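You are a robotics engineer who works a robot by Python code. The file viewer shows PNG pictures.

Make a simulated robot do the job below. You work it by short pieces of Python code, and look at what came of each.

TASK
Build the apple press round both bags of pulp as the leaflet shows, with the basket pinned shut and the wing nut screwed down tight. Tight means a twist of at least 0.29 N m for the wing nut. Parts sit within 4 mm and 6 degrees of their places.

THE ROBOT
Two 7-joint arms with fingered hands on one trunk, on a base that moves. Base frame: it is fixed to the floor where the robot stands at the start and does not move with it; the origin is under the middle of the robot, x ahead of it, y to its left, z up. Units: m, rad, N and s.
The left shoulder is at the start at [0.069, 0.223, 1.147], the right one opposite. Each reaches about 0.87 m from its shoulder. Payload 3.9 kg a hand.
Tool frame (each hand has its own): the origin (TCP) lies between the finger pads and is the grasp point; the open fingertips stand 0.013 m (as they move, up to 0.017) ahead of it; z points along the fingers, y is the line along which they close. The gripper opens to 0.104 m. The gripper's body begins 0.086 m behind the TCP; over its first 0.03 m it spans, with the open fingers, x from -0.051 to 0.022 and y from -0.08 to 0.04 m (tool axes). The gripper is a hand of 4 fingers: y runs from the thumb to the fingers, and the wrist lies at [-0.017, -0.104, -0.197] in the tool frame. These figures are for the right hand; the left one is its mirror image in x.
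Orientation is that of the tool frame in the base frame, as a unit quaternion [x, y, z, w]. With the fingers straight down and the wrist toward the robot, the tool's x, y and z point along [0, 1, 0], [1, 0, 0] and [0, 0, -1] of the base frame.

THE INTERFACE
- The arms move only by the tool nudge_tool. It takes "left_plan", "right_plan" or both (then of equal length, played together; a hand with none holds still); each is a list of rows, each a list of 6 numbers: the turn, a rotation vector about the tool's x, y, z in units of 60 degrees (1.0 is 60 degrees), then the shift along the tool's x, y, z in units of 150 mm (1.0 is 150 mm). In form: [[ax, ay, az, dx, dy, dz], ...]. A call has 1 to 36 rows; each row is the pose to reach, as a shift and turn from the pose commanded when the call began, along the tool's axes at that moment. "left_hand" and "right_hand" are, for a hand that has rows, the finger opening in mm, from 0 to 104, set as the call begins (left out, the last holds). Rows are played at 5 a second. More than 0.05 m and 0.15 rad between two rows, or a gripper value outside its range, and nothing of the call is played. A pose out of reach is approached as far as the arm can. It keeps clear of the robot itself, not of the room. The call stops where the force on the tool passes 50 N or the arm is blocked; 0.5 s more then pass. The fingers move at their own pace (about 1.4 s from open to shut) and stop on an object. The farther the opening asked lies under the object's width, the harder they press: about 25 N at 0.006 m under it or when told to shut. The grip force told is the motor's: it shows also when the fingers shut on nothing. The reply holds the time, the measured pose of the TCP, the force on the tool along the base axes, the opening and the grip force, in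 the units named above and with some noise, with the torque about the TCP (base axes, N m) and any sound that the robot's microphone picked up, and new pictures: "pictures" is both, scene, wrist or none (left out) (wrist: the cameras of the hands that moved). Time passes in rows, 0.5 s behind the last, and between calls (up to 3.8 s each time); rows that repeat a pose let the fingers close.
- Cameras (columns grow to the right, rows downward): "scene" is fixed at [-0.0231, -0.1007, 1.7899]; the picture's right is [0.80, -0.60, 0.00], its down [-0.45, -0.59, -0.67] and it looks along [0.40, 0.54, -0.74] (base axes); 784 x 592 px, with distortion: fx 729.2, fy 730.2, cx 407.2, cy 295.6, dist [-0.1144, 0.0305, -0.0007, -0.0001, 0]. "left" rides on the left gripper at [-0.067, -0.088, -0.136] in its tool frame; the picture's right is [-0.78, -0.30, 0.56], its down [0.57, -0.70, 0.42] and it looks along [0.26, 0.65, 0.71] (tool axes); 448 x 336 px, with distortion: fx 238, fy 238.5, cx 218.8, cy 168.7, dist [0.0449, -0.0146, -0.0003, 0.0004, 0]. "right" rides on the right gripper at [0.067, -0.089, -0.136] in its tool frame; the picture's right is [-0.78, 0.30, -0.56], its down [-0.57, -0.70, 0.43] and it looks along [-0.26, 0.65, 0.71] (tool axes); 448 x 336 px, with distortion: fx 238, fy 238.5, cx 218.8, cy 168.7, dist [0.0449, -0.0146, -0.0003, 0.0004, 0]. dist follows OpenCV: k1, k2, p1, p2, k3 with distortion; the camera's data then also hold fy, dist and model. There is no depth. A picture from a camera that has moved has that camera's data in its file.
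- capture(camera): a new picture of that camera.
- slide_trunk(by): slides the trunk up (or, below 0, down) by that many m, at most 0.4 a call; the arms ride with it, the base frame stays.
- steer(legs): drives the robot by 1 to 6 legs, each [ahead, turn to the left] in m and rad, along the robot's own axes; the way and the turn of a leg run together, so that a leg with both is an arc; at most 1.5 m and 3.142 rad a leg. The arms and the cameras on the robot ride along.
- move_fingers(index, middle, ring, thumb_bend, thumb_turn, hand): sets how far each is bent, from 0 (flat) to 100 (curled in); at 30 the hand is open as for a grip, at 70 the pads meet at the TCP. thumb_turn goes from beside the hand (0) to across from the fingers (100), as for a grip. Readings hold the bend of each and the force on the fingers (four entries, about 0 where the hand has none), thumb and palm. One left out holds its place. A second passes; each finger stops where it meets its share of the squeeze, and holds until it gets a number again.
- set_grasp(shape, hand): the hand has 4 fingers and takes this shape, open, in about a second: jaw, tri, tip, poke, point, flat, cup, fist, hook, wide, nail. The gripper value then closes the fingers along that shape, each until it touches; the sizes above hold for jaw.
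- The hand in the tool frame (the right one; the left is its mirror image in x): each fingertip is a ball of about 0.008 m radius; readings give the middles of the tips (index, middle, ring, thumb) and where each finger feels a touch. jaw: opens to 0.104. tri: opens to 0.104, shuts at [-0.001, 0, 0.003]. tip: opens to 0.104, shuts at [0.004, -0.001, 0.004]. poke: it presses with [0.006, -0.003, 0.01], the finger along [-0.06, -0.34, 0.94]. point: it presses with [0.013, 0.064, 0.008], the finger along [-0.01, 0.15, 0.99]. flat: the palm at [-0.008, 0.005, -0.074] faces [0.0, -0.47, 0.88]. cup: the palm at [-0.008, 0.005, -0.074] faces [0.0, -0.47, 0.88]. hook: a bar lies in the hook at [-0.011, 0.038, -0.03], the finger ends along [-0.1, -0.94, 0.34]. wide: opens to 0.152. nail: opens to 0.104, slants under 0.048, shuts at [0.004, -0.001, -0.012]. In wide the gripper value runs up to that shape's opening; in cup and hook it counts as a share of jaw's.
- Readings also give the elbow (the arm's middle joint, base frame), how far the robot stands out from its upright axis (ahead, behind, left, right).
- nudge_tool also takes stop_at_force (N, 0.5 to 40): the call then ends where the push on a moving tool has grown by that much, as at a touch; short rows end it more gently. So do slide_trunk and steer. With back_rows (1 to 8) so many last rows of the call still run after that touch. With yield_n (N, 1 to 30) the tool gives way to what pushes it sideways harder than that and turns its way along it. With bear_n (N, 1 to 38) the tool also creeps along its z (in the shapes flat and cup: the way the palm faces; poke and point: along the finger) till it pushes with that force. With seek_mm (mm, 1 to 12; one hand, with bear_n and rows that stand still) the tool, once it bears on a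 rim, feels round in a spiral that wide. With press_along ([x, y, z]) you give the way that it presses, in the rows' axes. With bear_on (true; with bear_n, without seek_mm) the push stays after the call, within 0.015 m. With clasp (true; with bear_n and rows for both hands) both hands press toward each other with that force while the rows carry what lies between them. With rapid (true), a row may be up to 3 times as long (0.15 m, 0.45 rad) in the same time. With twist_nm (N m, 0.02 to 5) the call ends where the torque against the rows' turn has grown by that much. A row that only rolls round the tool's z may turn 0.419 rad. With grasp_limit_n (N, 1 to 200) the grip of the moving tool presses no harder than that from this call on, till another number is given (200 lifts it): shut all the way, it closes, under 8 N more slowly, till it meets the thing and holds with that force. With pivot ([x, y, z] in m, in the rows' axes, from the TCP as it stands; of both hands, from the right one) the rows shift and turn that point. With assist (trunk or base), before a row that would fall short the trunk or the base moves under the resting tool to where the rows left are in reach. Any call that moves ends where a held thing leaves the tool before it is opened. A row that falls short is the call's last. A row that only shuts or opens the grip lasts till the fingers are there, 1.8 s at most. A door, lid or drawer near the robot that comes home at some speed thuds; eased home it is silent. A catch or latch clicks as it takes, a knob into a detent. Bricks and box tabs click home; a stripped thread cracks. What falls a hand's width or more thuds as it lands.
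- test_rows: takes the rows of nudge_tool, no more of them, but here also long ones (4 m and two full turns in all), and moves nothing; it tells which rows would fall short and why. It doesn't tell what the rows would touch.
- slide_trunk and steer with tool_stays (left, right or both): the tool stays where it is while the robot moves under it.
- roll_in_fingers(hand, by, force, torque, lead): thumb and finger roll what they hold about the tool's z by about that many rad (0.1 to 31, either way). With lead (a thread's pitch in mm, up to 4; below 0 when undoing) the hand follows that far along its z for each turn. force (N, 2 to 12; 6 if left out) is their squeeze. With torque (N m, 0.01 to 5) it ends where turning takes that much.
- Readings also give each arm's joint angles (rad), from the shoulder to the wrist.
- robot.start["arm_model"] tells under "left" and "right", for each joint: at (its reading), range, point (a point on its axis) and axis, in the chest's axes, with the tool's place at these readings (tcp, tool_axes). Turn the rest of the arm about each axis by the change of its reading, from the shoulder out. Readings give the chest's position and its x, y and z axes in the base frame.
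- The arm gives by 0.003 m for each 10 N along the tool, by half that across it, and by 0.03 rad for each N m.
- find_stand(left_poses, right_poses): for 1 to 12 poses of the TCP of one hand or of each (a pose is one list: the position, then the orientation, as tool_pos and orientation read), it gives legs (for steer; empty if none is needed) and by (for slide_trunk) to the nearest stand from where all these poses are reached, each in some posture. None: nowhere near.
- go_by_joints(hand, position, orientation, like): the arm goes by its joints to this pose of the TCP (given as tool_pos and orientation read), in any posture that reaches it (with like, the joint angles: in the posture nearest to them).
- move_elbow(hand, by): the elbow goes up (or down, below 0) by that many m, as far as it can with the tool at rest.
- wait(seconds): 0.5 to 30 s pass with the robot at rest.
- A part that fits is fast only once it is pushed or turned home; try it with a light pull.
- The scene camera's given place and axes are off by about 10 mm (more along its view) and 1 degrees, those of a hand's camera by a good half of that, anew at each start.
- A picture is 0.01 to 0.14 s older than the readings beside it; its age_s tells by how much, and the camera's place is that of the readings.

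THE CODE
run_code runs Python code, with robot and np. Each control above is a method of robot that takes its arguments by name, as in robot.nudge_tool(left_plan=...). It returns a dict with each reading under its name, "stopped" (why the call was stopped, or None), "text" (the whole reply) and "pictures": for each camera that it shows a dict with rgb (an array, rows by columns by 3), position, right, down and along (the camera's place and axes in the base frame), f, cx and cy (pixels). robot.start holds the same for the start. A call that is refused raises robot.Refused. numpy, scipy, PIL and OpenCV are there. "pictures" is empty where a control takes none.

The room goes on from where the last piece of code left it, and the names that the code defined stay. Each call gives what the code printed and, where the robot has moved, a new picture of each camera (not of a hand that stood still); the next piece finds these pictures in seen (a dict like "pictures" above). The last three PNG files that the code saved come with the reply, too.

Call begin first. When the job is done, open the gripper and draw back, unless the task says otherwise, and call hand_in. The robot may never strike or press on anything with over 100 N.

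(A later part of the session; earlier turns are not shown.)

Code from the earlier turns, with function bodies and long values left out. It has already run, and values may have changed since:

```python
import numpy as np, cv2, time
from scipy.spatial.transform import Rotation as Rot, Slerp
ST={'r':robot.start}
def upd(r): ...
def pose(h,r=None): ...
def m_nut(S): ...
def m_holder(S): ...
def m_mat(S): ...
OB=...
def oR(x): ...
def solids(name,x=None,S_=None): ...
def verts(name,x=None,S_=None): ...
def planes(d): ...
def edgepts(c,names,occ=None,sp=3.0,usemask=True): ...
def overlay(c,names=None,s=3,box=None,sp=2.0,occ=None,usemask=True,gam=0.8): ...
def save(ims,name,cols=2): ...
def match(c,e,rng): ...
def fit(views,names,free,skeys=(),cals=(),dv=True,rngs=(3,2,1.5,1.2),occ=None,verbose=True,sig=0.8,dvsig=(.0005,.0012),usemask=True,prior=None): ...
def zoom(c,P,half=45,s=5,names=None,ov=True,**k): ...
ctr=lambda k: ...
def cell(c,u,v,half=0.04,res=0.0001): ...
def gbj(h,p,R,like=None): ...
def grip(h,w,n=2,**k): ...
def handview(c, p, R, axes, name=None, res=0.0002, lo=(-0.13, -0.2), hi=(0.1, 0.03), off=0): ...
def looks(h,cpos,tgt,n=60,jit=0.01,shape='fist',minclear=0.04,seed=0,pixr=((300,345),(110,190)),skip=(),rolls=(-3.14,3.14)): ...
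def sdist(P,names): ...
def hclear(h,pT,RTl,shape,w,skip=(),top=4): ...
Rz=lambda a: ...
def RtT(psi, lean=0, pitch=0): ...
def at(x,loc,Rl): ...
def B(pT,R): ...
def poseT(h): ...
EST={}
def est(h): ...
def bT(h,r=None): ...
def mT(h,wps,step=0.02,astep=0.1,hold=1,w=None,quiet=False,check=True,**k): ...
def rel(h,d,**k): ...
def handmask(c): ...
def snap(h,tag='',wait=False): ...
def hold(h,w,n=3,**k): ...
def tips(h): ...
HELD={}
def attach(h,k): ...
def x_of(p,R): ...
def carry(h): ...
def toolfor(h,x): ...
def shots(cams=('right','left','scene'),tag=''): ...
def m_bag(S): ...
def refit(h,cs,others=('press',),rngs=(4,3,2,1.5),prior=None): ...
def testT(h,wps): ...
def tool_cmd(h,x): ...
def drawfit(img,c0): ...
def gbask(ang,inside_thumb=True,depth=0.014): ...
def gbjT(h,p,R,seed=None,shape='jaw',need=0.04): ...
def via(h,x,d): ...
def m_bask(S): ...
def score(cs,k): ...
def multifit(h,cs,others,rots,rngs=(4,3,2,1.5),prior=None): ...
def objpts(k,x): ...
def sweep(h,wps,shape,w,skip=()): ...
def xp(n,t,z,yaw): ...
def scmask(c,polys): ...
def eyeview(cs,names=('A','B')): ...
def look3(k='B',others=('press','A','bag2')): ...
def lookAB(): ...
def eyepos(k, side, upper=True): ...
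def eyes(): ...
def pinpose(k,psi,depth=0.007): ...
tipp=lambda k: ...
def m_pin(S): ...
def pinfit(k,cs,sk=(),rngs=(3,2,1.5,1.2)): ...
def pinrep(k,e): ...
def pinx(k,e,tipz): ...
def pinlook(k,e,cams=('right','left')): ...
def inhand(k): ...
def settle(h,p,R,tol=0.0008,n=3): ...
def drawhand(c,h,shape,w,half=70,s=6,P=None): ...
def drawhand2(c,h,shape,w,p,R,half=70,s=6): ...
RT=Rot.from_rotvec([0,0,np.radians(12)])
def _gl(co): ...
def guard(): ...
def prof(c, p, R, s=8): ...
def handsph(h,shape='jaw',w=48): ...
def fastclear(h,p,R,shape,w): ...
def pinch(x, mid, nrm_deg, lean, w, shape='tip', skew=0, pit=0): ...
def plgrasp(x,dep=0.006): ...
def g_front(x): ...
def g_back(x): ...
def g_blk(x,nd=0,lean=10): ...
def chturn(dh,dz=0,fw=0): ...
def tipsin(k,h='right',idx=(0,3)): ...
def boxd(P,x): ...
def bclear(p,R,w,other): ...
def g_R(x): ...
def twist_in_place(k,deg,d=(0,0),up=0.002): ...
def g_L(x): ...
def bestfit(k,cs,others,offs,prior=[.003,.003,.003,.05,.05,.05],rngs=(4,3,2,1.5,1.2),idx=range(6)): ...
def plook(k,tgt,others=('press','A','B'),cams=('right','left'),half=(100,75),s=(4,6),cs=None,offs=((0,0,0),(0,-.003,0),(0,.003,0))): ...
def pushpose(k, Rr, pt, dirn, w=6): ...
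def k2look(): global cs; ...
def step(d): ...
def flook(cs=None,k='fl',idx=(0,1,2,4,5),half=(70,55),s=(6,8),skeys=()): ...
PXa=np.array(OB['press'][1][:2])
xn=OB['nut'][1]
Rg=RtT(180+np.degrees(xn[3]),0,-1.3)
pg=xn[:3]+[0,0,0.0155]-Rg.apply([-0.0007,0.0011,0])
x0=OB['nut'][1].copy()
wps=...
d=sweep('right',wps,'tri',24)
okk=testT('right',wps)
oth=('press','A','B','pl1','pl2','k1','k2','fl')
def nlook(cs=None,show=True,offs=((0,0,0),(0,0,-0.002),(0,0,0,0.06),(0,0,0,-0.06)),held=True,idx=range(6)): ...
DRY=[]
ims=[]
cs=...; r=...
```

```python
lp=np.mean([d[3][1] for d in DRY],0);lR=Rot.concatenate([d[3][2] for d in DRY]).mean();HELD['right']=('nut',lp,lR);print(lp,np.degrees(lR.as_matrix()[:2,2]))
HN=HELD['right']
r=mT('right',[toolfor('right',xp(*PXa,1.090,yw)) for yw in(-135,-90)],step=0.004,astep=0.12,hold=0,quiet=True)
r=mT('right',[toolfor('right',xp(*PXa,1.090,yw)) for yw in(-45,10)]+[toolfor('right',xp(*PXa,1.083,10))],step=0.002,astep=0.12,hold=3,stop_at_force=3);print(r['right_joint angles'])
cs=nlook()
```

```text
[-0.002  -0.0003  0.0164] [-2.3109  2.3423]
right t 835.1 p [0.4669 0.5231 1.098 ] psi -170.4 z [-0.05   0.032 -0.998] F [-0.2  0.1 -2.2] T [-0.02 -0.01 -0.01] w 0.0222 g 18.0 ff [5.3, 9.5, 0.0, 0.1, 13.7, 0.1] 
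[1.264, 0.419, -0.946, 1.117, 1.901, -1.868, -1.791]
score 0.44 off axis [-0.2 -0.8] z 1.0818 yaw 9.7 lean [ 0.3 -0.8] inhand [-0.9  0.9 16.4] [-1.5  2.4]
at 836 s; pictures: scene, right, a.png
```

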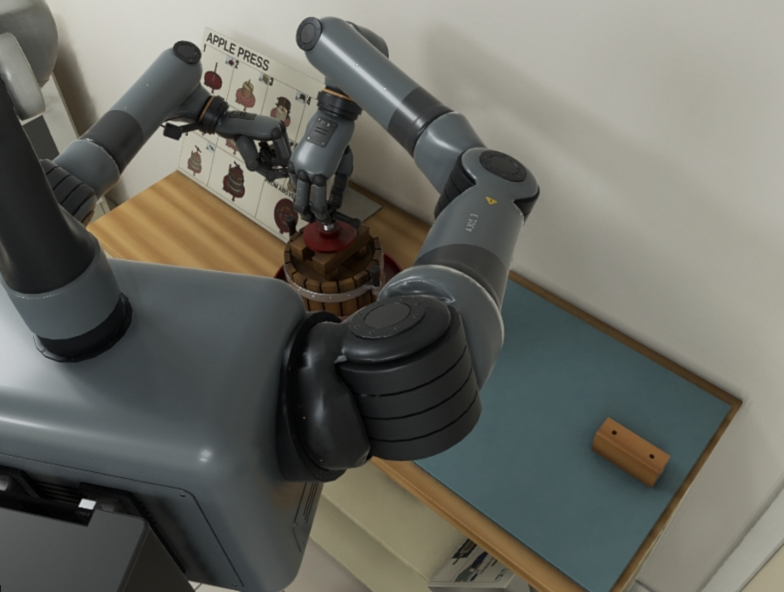

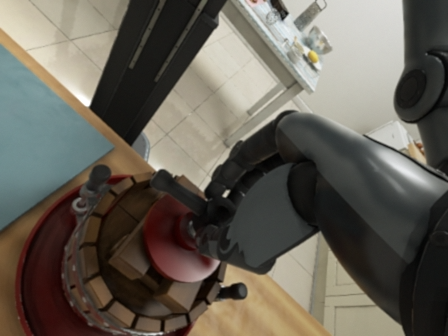

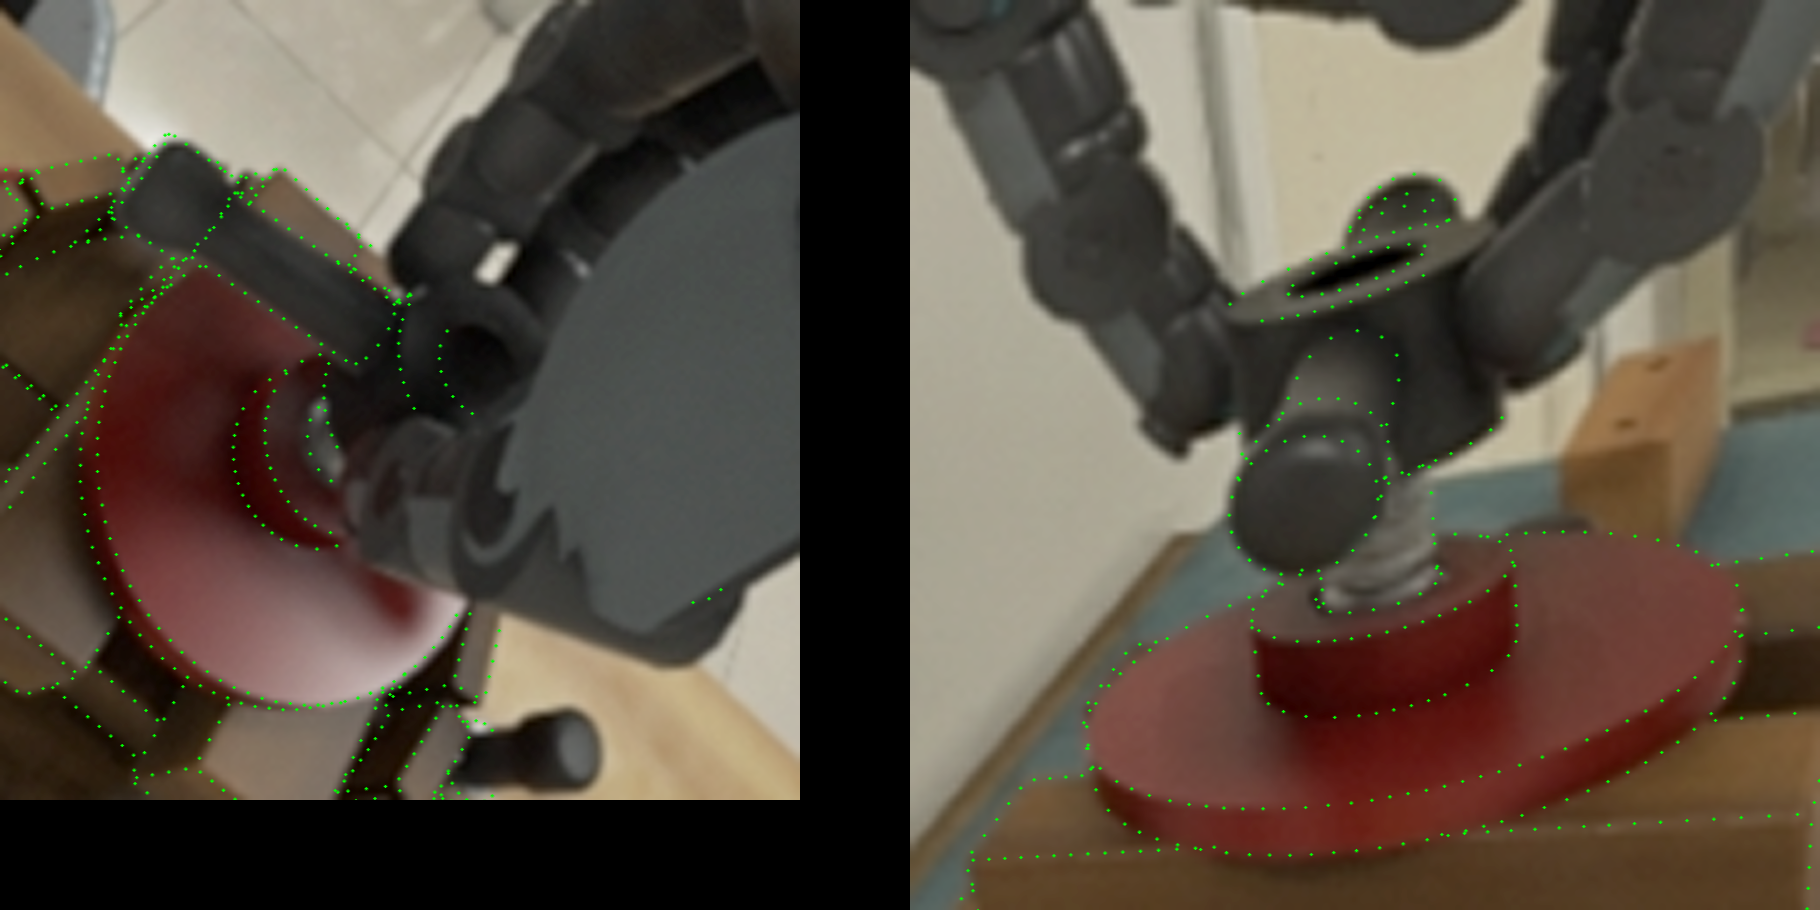

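```python
r=rel('right',[0.0002,0.0007,-0.001],step=0.001,hold=1,stop_at_force=2.5,quiet=True)
r=rel('right',[0,0,-0.012],step=0.0008,hold=2,stop_at_force=2.5)
print([l for l in r['text'].split('\n') if 'sound' in l.lower() or 'heard' in l.lower()]);tips('right')
cs=nlook();print(ST['r']['right_mean force'])
```

```text
right t 838.0 p [0.4669 0.5222 1.0962] psi -170.4 z [-0.046  0.031 -0.998] F [-0.8 -1.2 -0.7] T [-0.02 -0.01 -0.02] w 0.022 g 17.6 ff [5.8, 10.2, 0.0, 0.1, 13.8, 0.0] STOP: stopped in row 5 (right hand): the force on the tool changed by as much as was asked; the commanded pose now lies on the row's line, as far along as the tool got
    ["stopped in row 5 (right hand): the force on the tool changed by as much as was asked; the commanded pose now lies on the row's line, as far along as the tool got"]
[]
tips [[8.1, 17.1, 4.7], [-10.5, 18.0, 4.3], [-30.3, -3.5, -64.3], [0.1, -20.2, 1.9]] [63.0, 62.0, 100.0, 60.0, 100.0] {'right_touch': [[0.0044, 0.0129, 0.0041], [-0.0094, 0.0136, 0.0041], None, [-0.001, -0.0131, 0.0029]]}
score 0.44 off axis [ 0.1 -0.7] z 1.0801 yaw 9.7 lean [-0.1  0. ] inhand [-1.7  0.9 16.2] [-2.2  2.4]
[-1.05, -1.59, -1.54]
at 838 s; pictures: scene, a.png
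```

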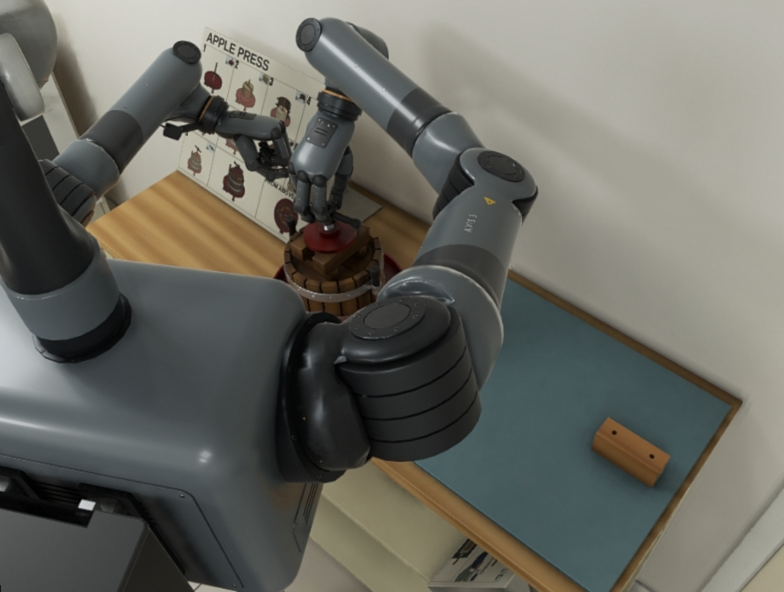

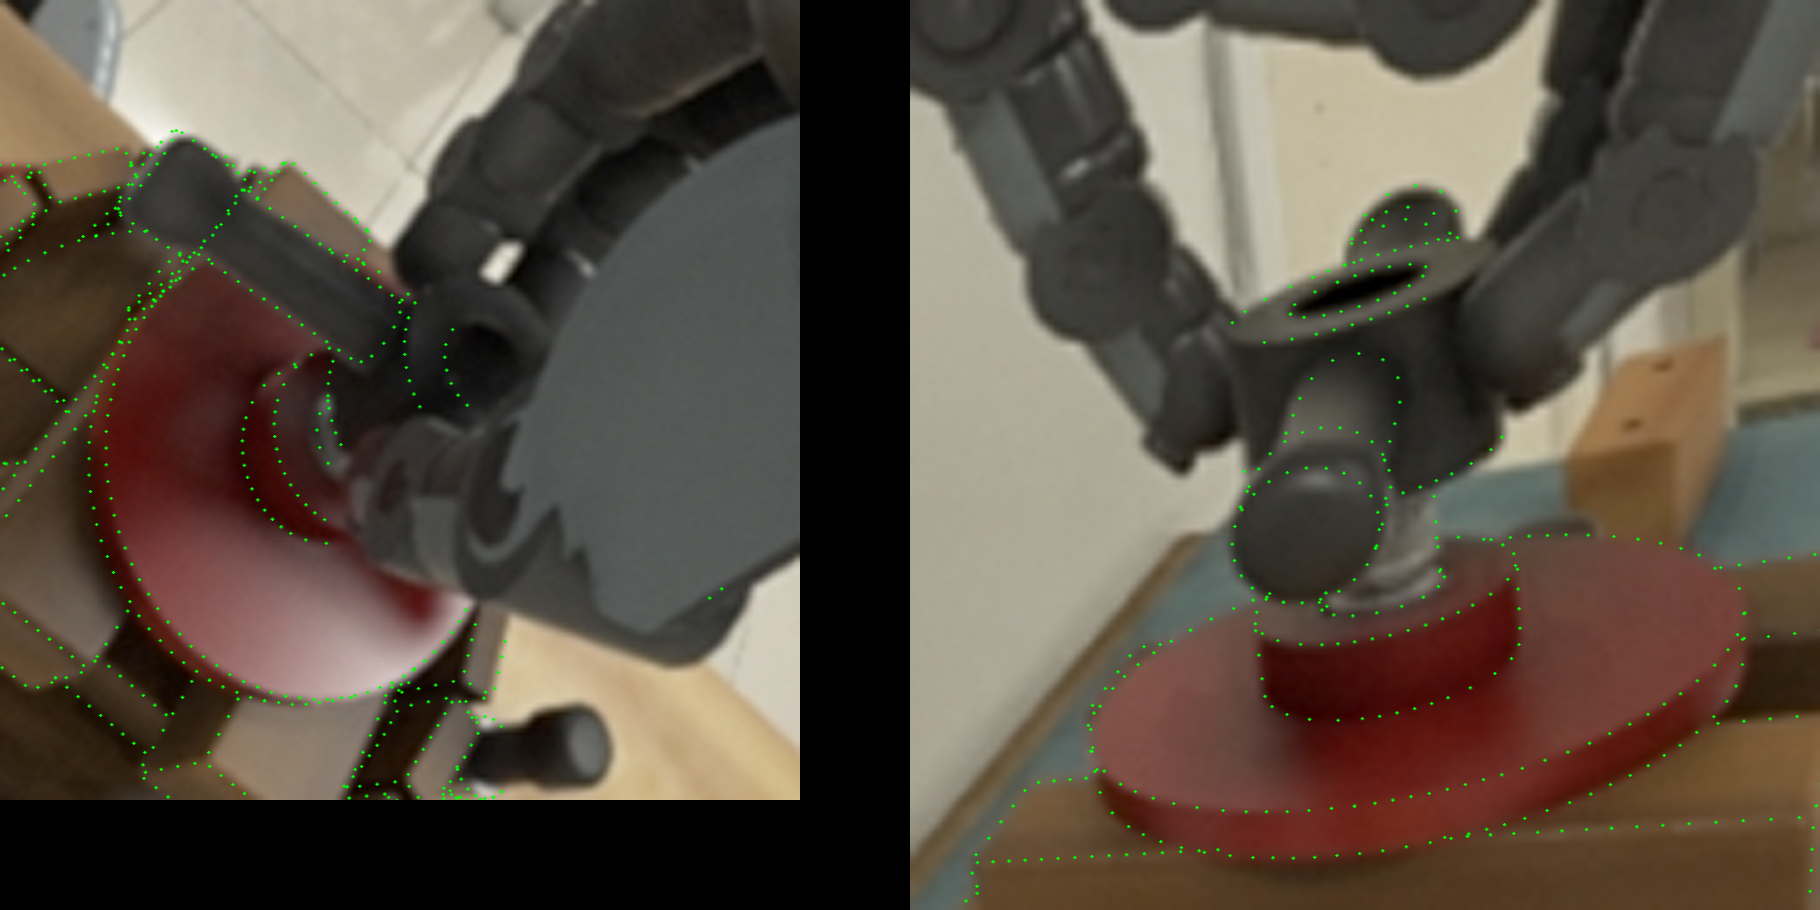

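```python
def extra(r): 
    L=[l for l in r['text'].split('\n') if not l.startswith(('left','time','right_','trunk','robot x','stands','chest','right joints'))]
    if L: print('   TEXT:',L)
EST.clear();step(np.array([-0.0004,-0.0004,0]))
r=upd(robot.nudge_tool(right_plan=[[0]*6]*6,bear_n=4));EST.clear();bT('right',r);extra(r);tips('right')
cs=nlook();print(ST['r']['right_mean force'])
```

```text
right t 839.5 p [0.4667 0.5221 1.096 ] psi -170.5 z [-0.046  0.031 -0.998] F [ 2.1 -0.1  1.2] T [ 0.01 -0.01 -0.02] w 0.022 g 18.0 ff [5.1, 9.4, 0.1, 0.0, 15.3, 0.1] 
right t 840.9 p [0.4656 0.5216 1.0962] psi -170.5 z [-0.046  0.031 -0.998] F [2.1 0.1 3.6] T [ 0.01 -0.    0.02] w 0.0221 g 18.0 ff [5.2, 9.3, 0.0, 0.1, 16.0, 0.1] 
tips [[8.4, 17.3, 3.5], [-10.5, 18.0, 4.3], [-30.3, -3.5, -64.3], [0.1, -20.2, 1.9]] [64.0, 62.0, 100.0, 60.0, 100.0] {'right_touch': [[0.0044, 0.0139, 0.0026], [-0.0098, 0.0126, 0.0041], None, [-0.0016, -0.0141, 0.0031]]}
score 0.43 off axis [ 0.2 -0.8] z 1.0801 yaw 9.9 lean [-0.4  0.2] inhand [-2.  -0.6 16.2] [-2.4  2.6]
[3.24, 0.16, 2.77]
at 841 s; pictures: scene, a.png
```

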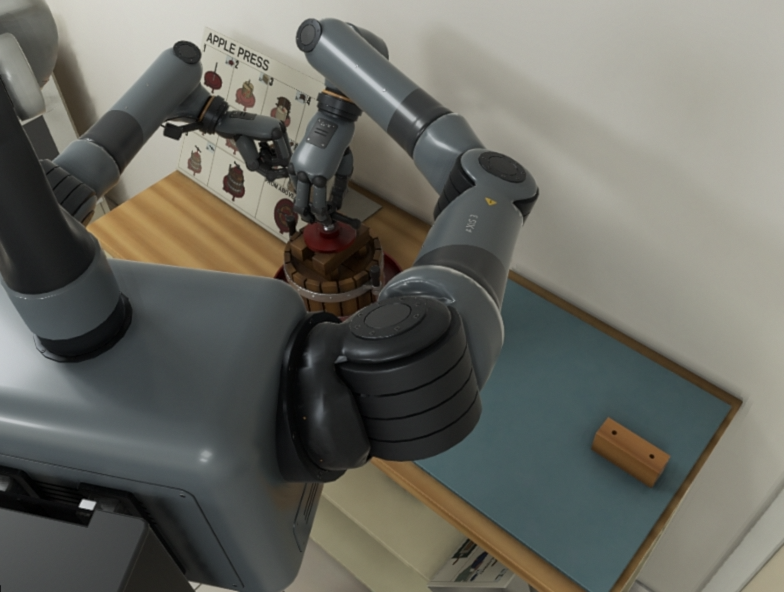

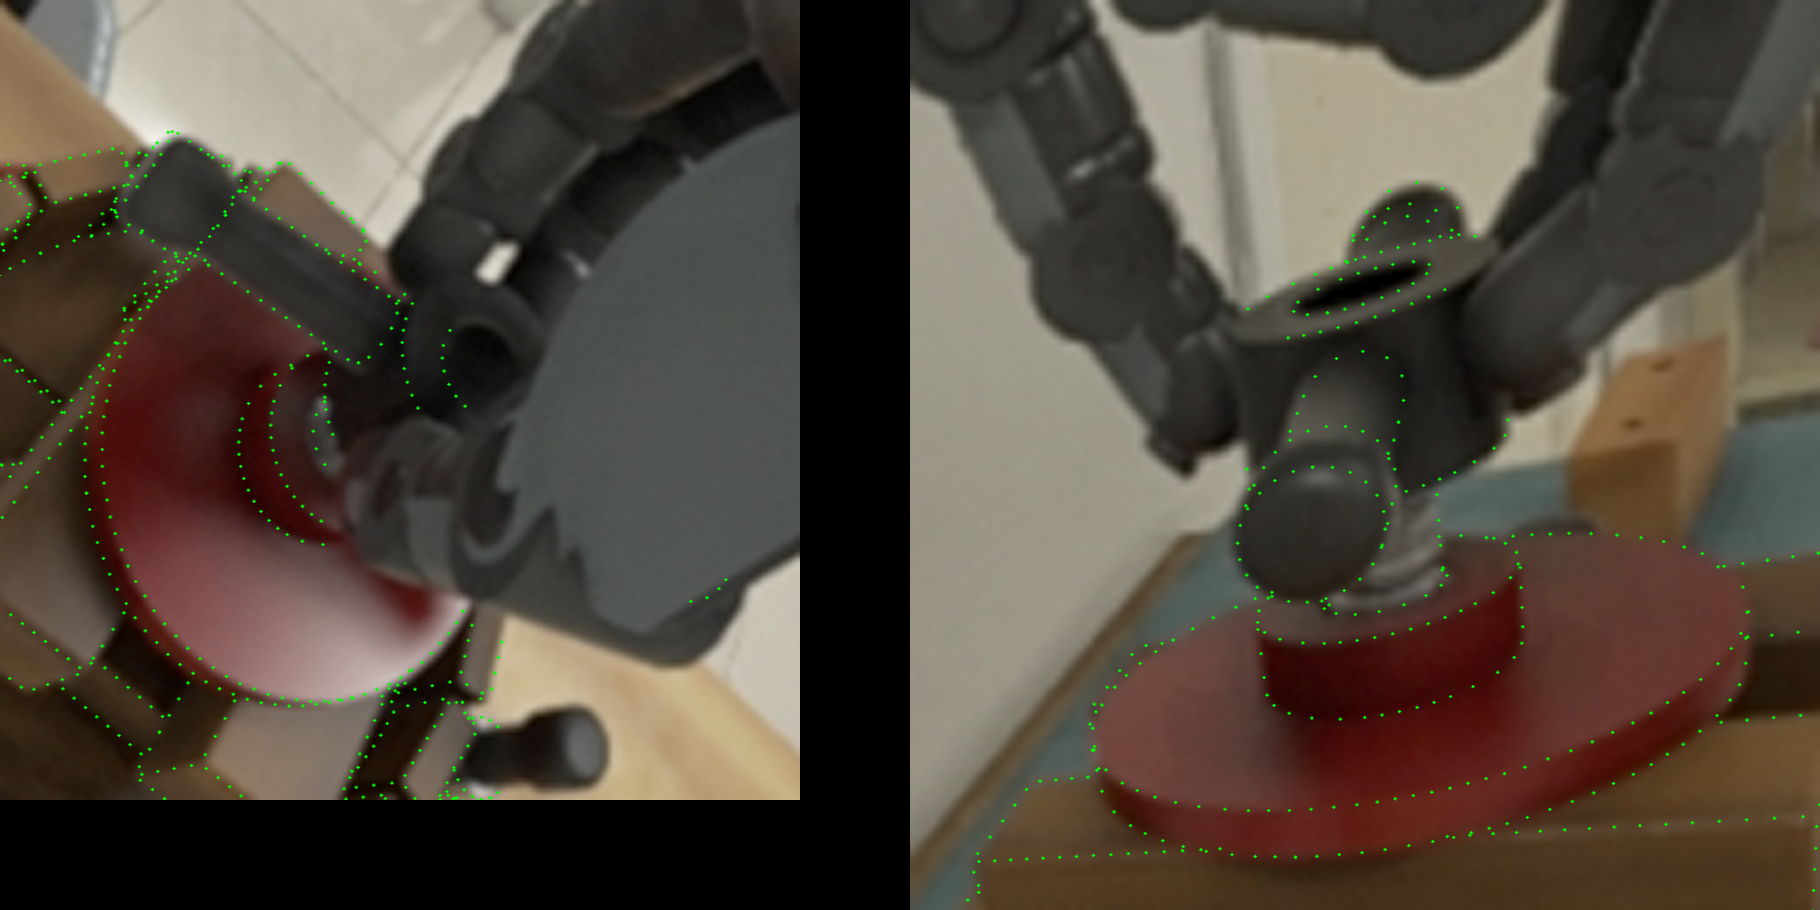

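```python
def FT(r):
    F=np.array(r.get('right_mean force',r['right_ft_force']));return F,np.array(r['right_ft_torque'])
def turn(deg,lp=None,bear=3,twist=0.15,astep=0.08,corr=True,lead=0.004,hold_=2,quiet=False):
    p,R=pose('right');lp=HN[1] if lp is None else lp
    a=R.inv().apply([0,0,1.]);n=int(np.ceil(abs(np.radians(deg))/astep));F=FT(ST['r'])[0]
    d=np.zeros(3)
    if corr: d=R.inv().apply(np.clip(np.r_[F[:2],0]*0.00022,-0.0012,0.0012))
    rows=[]
    for i in range(1,n+1):
        th=np.radians(deg)*i/n;Q=Rot.from_rotvec(a*th);s=lp-Q.apply(lp)+d*min(1,i/2)+a*lead*th/(2*np.pi)
        rows.append([*(a*th/np.radians(60)),*(s/0.15)])
    rows+=[rows[-1]]*hold_
    t=robot.test_rows(right_plan=rows)['text']
    if 'every row is in reach' not in t: print(t.split('\n')[0]);raise RuntimeError('reach')
    kw={}
    if bear: kw['bear_n']=bear
    if twist: kw['twist_nm']=twist
    r=upd(robot.nudge_tool(right_plan=rows,**kw));EST.clear()
    if not quiet or r['stopped']: bT('right',r);extra(r)
    return r
step(RT.inv().apply([0.0006,0,0]))
for i in range(2):
    r=turn(-45)
    if r['stopped']:break
tips('right');cs=nlook();print(ST['r']['right_mean force'])
```

```text
right t 842.5 p [0.4657 0.5215 1.0963] psi -170.5 z [-0.047  0.032 -0.998] F [2.6 1.4 1.1] T [0. 0. 0.] w 0.0221 g 18.1 ff [4.9, 9.8, 0.0, 0.0, 15.5, 0.0] 
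right t 845.1 p [0.4639 0.5215 1.0953] psi 144.8 z [-0.016  0.058 -0.998] F [-0.  -2.1  2.4] T [-0.04  0.01  0.  ] w 0.0231 g 18.0 ff [5.9, 10.2, 0.0, 0.0, 14.9, 0.0] 
right t 847.8 p [0.4621 0.5245 1.0941] psi 99.7 z [ 0.035  0.047 -0.998] F [-1.8  0.9  2.1] T [-0.02  0.02  0.04] w 0.0235 g 18.2 ff [6.7, 11.0, 0.0, 0.1, 14.4, 0.0] 
tips [[7.6, 16.6, 4.3], [-10.2, 19.0, 3.0], [-30.3, -3.5, -64.3], [-0.5, -19.1, 2.0]] [63.0, 62.0, 100.0, 60.0, 100.0] {'right_touch': [[0.0042, 0.0131, 0.0044], [-0.0099, 0.0138, 0.0027], None, [-0.0008, -0.014, 0.0016]]}
score 0.49 off axis [ 0.1 -1.4] z 1.0789 yaw -80.0 lean [-0.6  3.7] inhand [-2.1 -2.  15.3] [-2.5  6. ]
[-1.75, 0.81, 1.79]
at 848 s; pictures: scene, right, a.png
```

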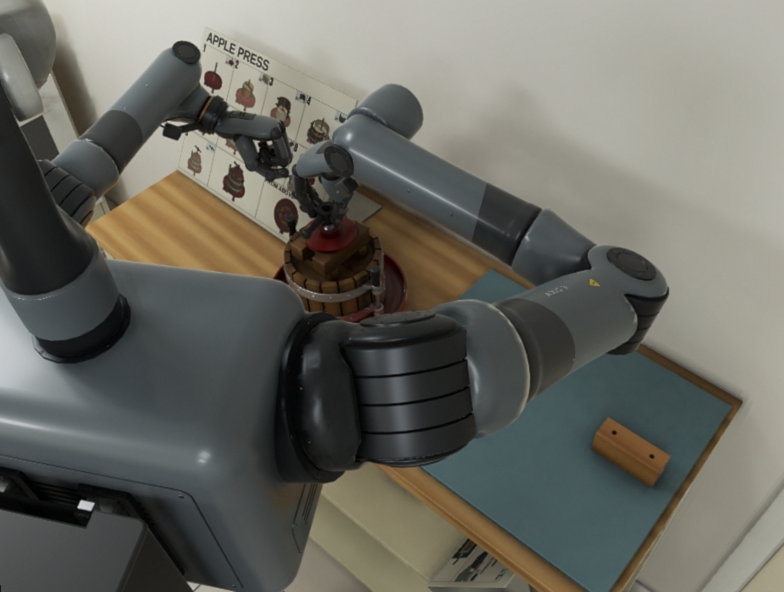

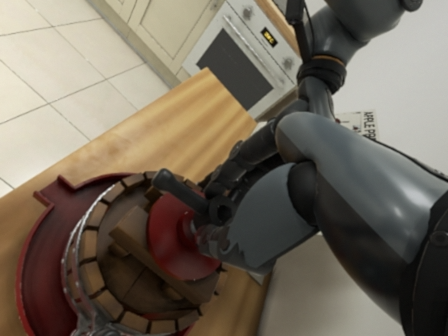

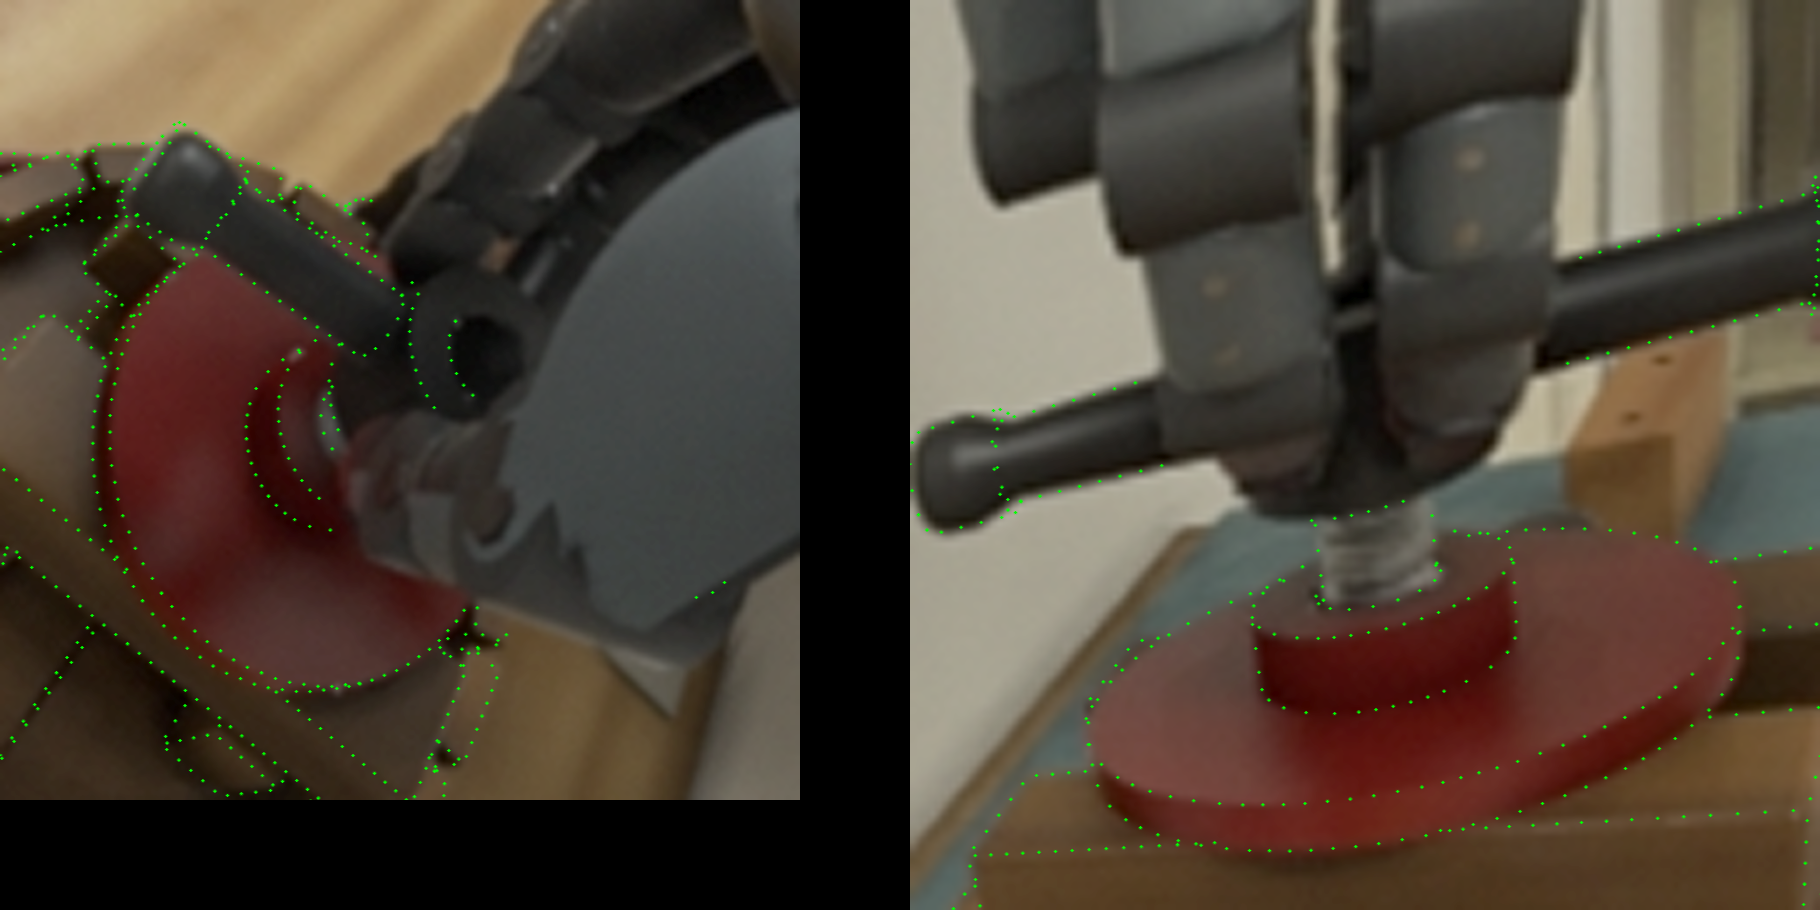

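```python
HELD['right']=HN
for i in range(2):
    r=turn(-45)
    if r['stopped']:break
tips('right');cs=nlook();print(ST['r']['right_mean force'],r['right_joint angles'])
```

```text
right t 850.9 p [0.4614 0.5265 1.0948] psi 54.8 z [ 0.055  0.011 -0.998] F [-2.3  1.5  0.9] T [-0.02  0.01  0.08] w 0.0229 g 17.8 ff [6.3, 10.2, 0.1, 0.0, 14.6, 0.1] 
right t 853.5 p [0.4637 0.5285 1.0946] psi 9.5 z [ 0.049 -0.025 -0.998] F [-0.8  3.9  0. ] T [0.01 0.01 0.06] w 0.0228 g 18.0 ff [6.9, 10.5, 0.0, 0.0, 14.7, 0.0] 
tips [[7.6, 16.6, 4.3], [-10.4, 18.6, 2.9], [-30.3, -3.5, -64.3], [-0.5, -19.1, 2.0]] [63.0, 61.0, 100.0, 60.0, 100.0] {'right_touch': [[0.003, 0.013, 0.0036], [-0.0102, 0.014, 0.0038], None, [-0.0009, -0.013, 0.0023]]}
score 0.45 off axis [ 0.2 -0.5] z 1.0781 yaw -169.4 lean [-0.1  0. ] inhand [-3.8 -0.  16.7] [-1.8  2.5]
[-0.53, 3.01, 0.91] [0.829, 0.396, -1.012, 1.876, 0.23, -1.904, 1.52]
at 854 s; pictures: scene, right, a.png
```

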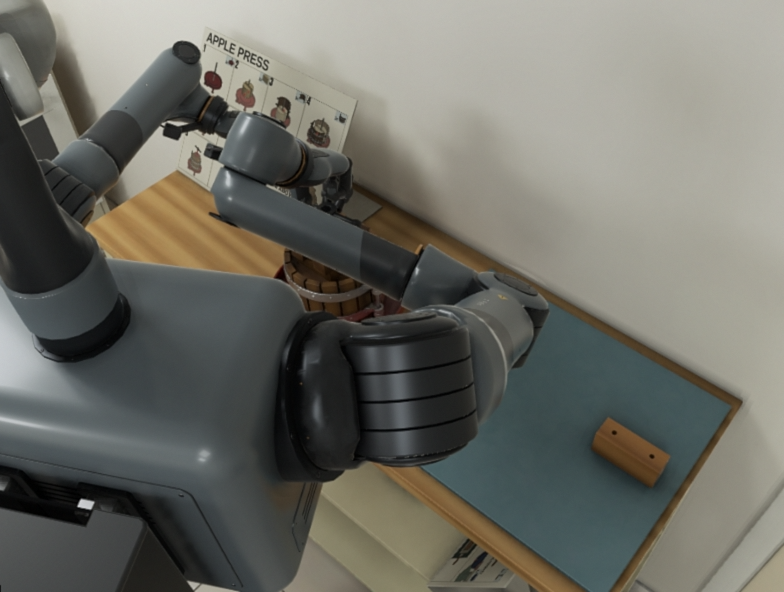

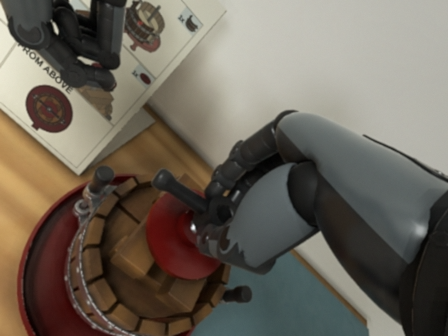

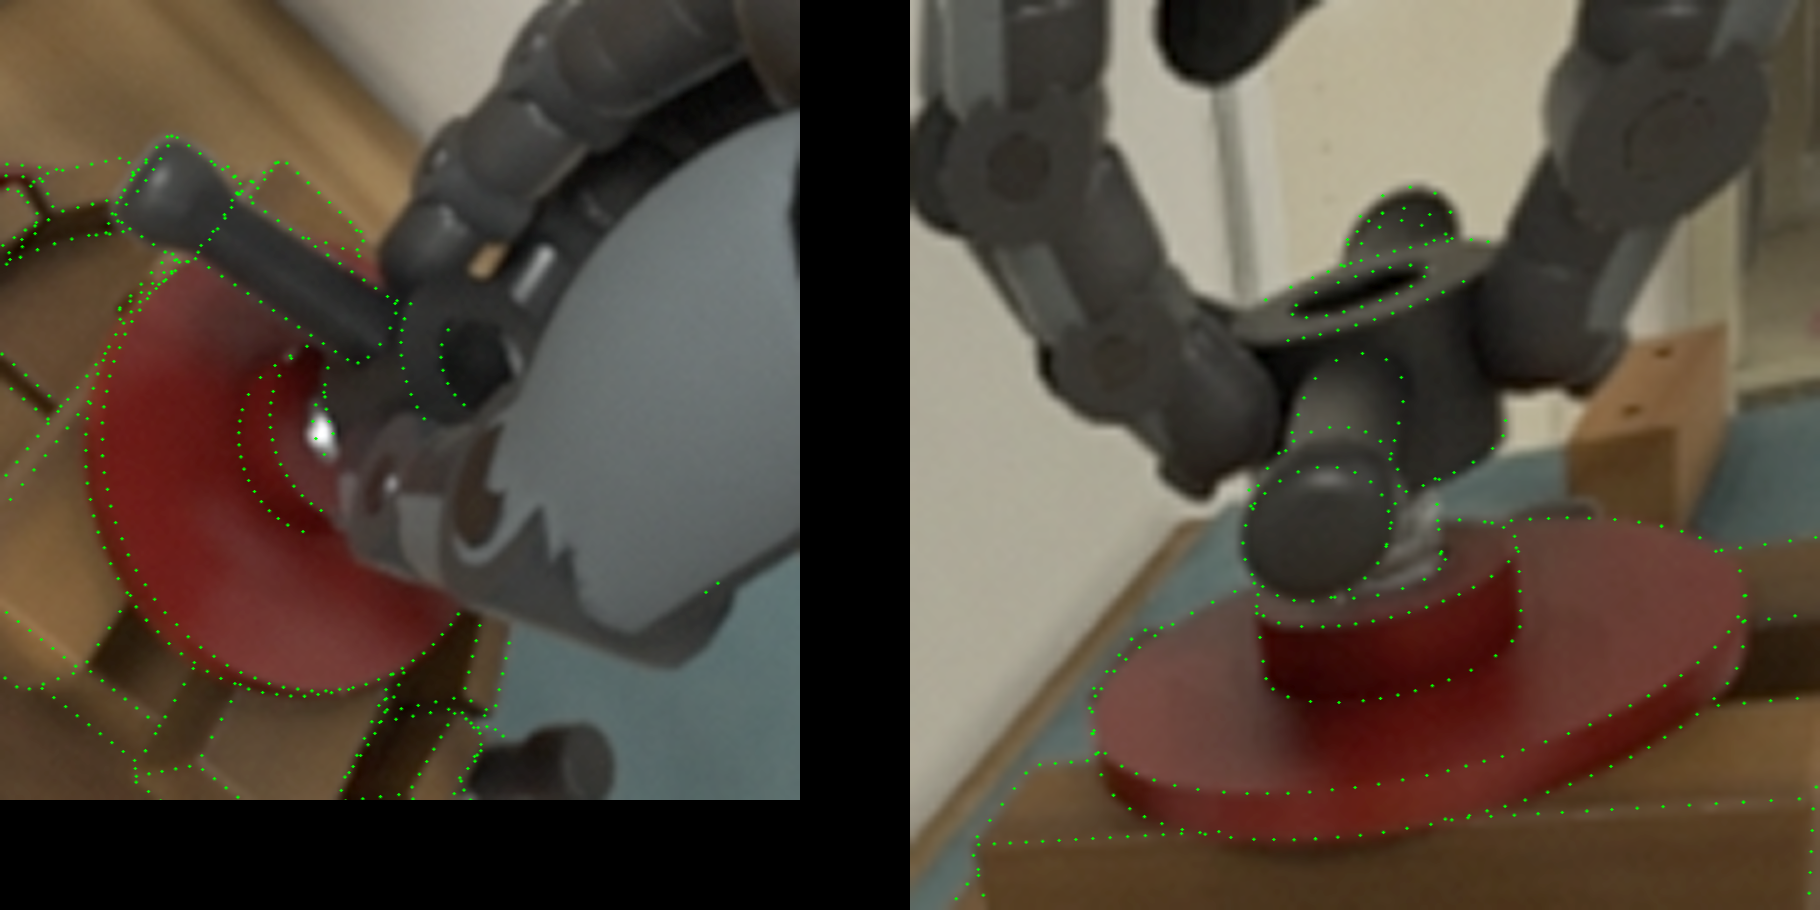

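```python
for d in (0.0008,0.0008,0.0008):
    r=step([0,0.0002,d]);print(r['right_mean force'] if 'right_mean force' in r else '')
    if r['right_ft_force'][2]<-4.0: break
r=upd(robot.wait(seconds=0.6));print(r['right_mean force'])
cs=nlook(held=False)
```

```text
right t 855.1 p [0.4637 0.5289 1.0948] psi 9.7 z [ 0.049 -0.025 -0.998] F [-0.1  0.  -1.1] T [-0.01  0.    0.03] w 0.0228 g 17.4 ff [5.6, 10.5, 0.0, 0.1, 14.4, 0.0] 

right t 856.2 p [0.4639 0.5288 1.0949] psi 9.7 z [ 0.049 -0.025 -0.998] F [-1.5  1.5 -2.6] T [-0.   -0.01  0.03] w 0.0228 g 18.4 ff [5.2, 9.8, 0.0, 0.0, 15.1, 0.0] 

right t 857.3 p [0.4634 0.5297 1.0935] psi 9.6 z [ 0.046 -0.028 -0.999] F [-1.6 -0.3 -4.1] T [-0.01  0.03  0.04] w 0.0225 g 17.9 ff [4.7, 9.9, 0.1, 0.0, 14.9, 0.0] 

[-1.25, -0.49, -4.29]
score 0.44 off axis [ 0.1 -0.4] z 1.0782 yaw -169.4 lean [ 0.1 -0.1] inhand
at 858 s; pictures: scene, a.png
```

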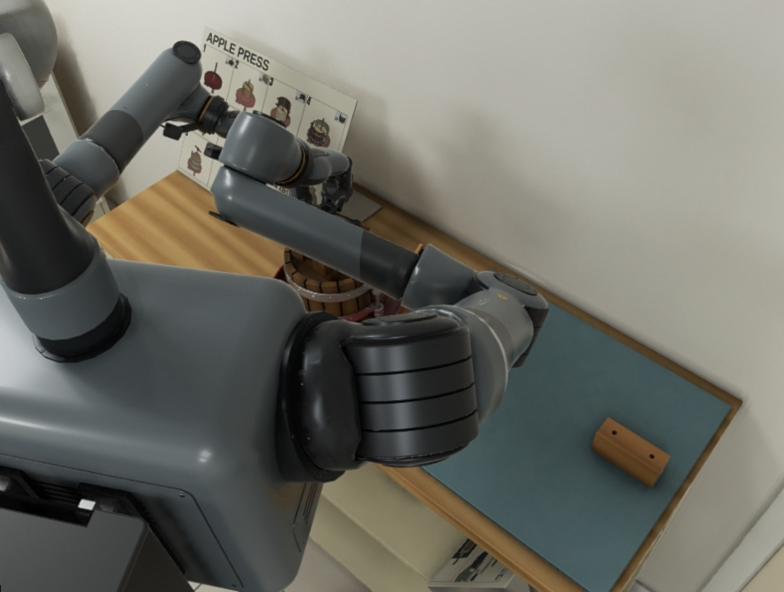

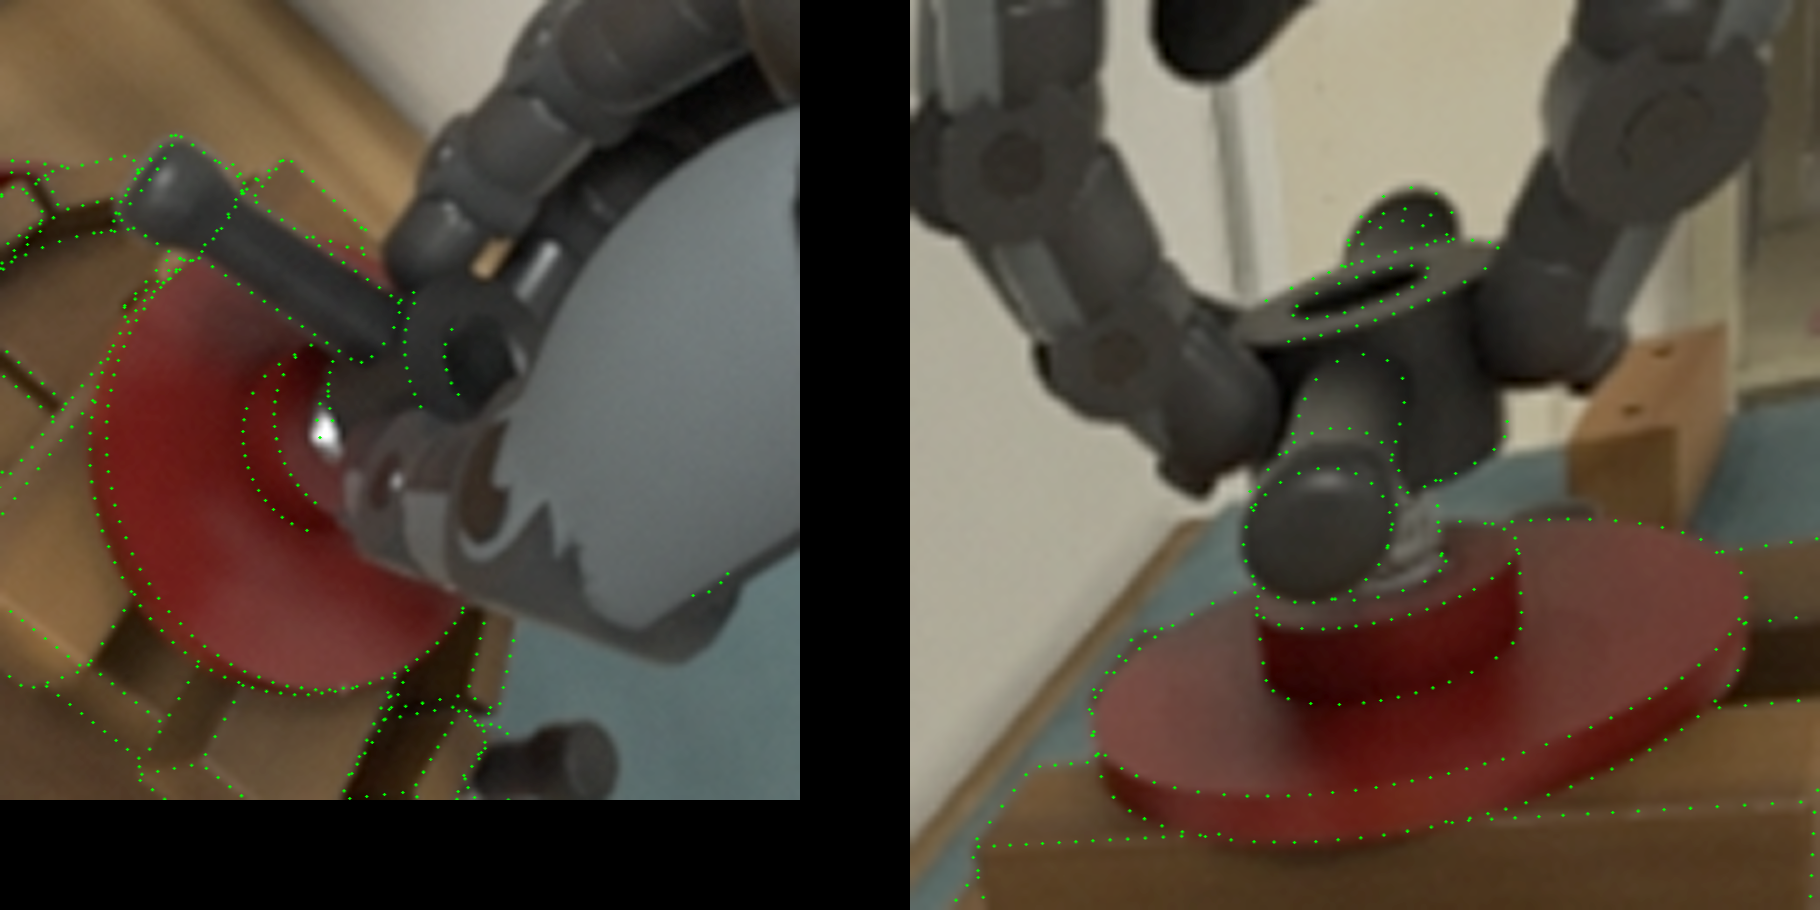

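```python
import inspect
guard()
print(poseT('right'))
print(HELD, HN, OB['nut'][1])
```

```text
(array([0.4634, 0.5298, 1.0935]), Rotation.from_matrix(array([[-0.1677,  0.9847,  0.0476],
                            [ 0.9853,  0.169 , -0.0236],
                            [-0.0313,  0.043 , -0.9986]])))
{'right': ('nut', array([-0.0038, -0.    ,  0.0167]), Rotation.from_matrix(array([[-0.0207, -0.9993, -0.032 ],
                            [-0.9989,  0.0193,  0.0434],
                            [-0.0427,  0.0329, -0.9985]])))} ('nut', array([-0.002 , -0.0003,  0.0164]), Rotation.from_matrix(array([[-0.011 , -0.9991, -0.0403],
                            [-0.9991,  0.0093,  0.0409],
                            [-0.0405,  0.0407, -0.9983]]))) [ 0.465   0.5246  1.0782 -2.957   0.001   0.0014]
at 858 s; pictures: none, as the robot has not moved
```

```python
step((0,0,-0.001))
r=hold('right',42,n=6,grasp_limit_n=200);extra(r)
HELD.pop('right',None)
print(tipsin('nut') if True else '')
cs=nlook(held=False)
```

```text
right t 859.5 p [0.4634 0.5298 1.0934] psi 9.6 z [ 0.048 -0.026 -0.999] F [-1.9 -0.6 -3.8] T [0.02 0.02 0.02] w 0.0225 g 18.1 ff [4.7, 10.3, 0.0, 0.1, 14.9, 0.1] 
right t 861.9 p [0.4638 0.5302 1.0933] psi 9.6 z [ 0.048 -0.026 -0.999] F [ 0.2  0.2 -0.2] T [ 0.02  0.01 -0.02] w 0.0413 g 0.1 ff [0.0, 0.0, 0.0, 0.1, 0.0, 0.0] 
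tips in nut [[-28.9, -13.9, 12.0], [29.8, -5.9, 10.7]]
None
score 0.48 off axis [ 0.2 -0.5] z 1.0781 yaw -169.4 lean [-0.2  0.1] inhand
at 862 s; pictures: scene, right, a.png
```

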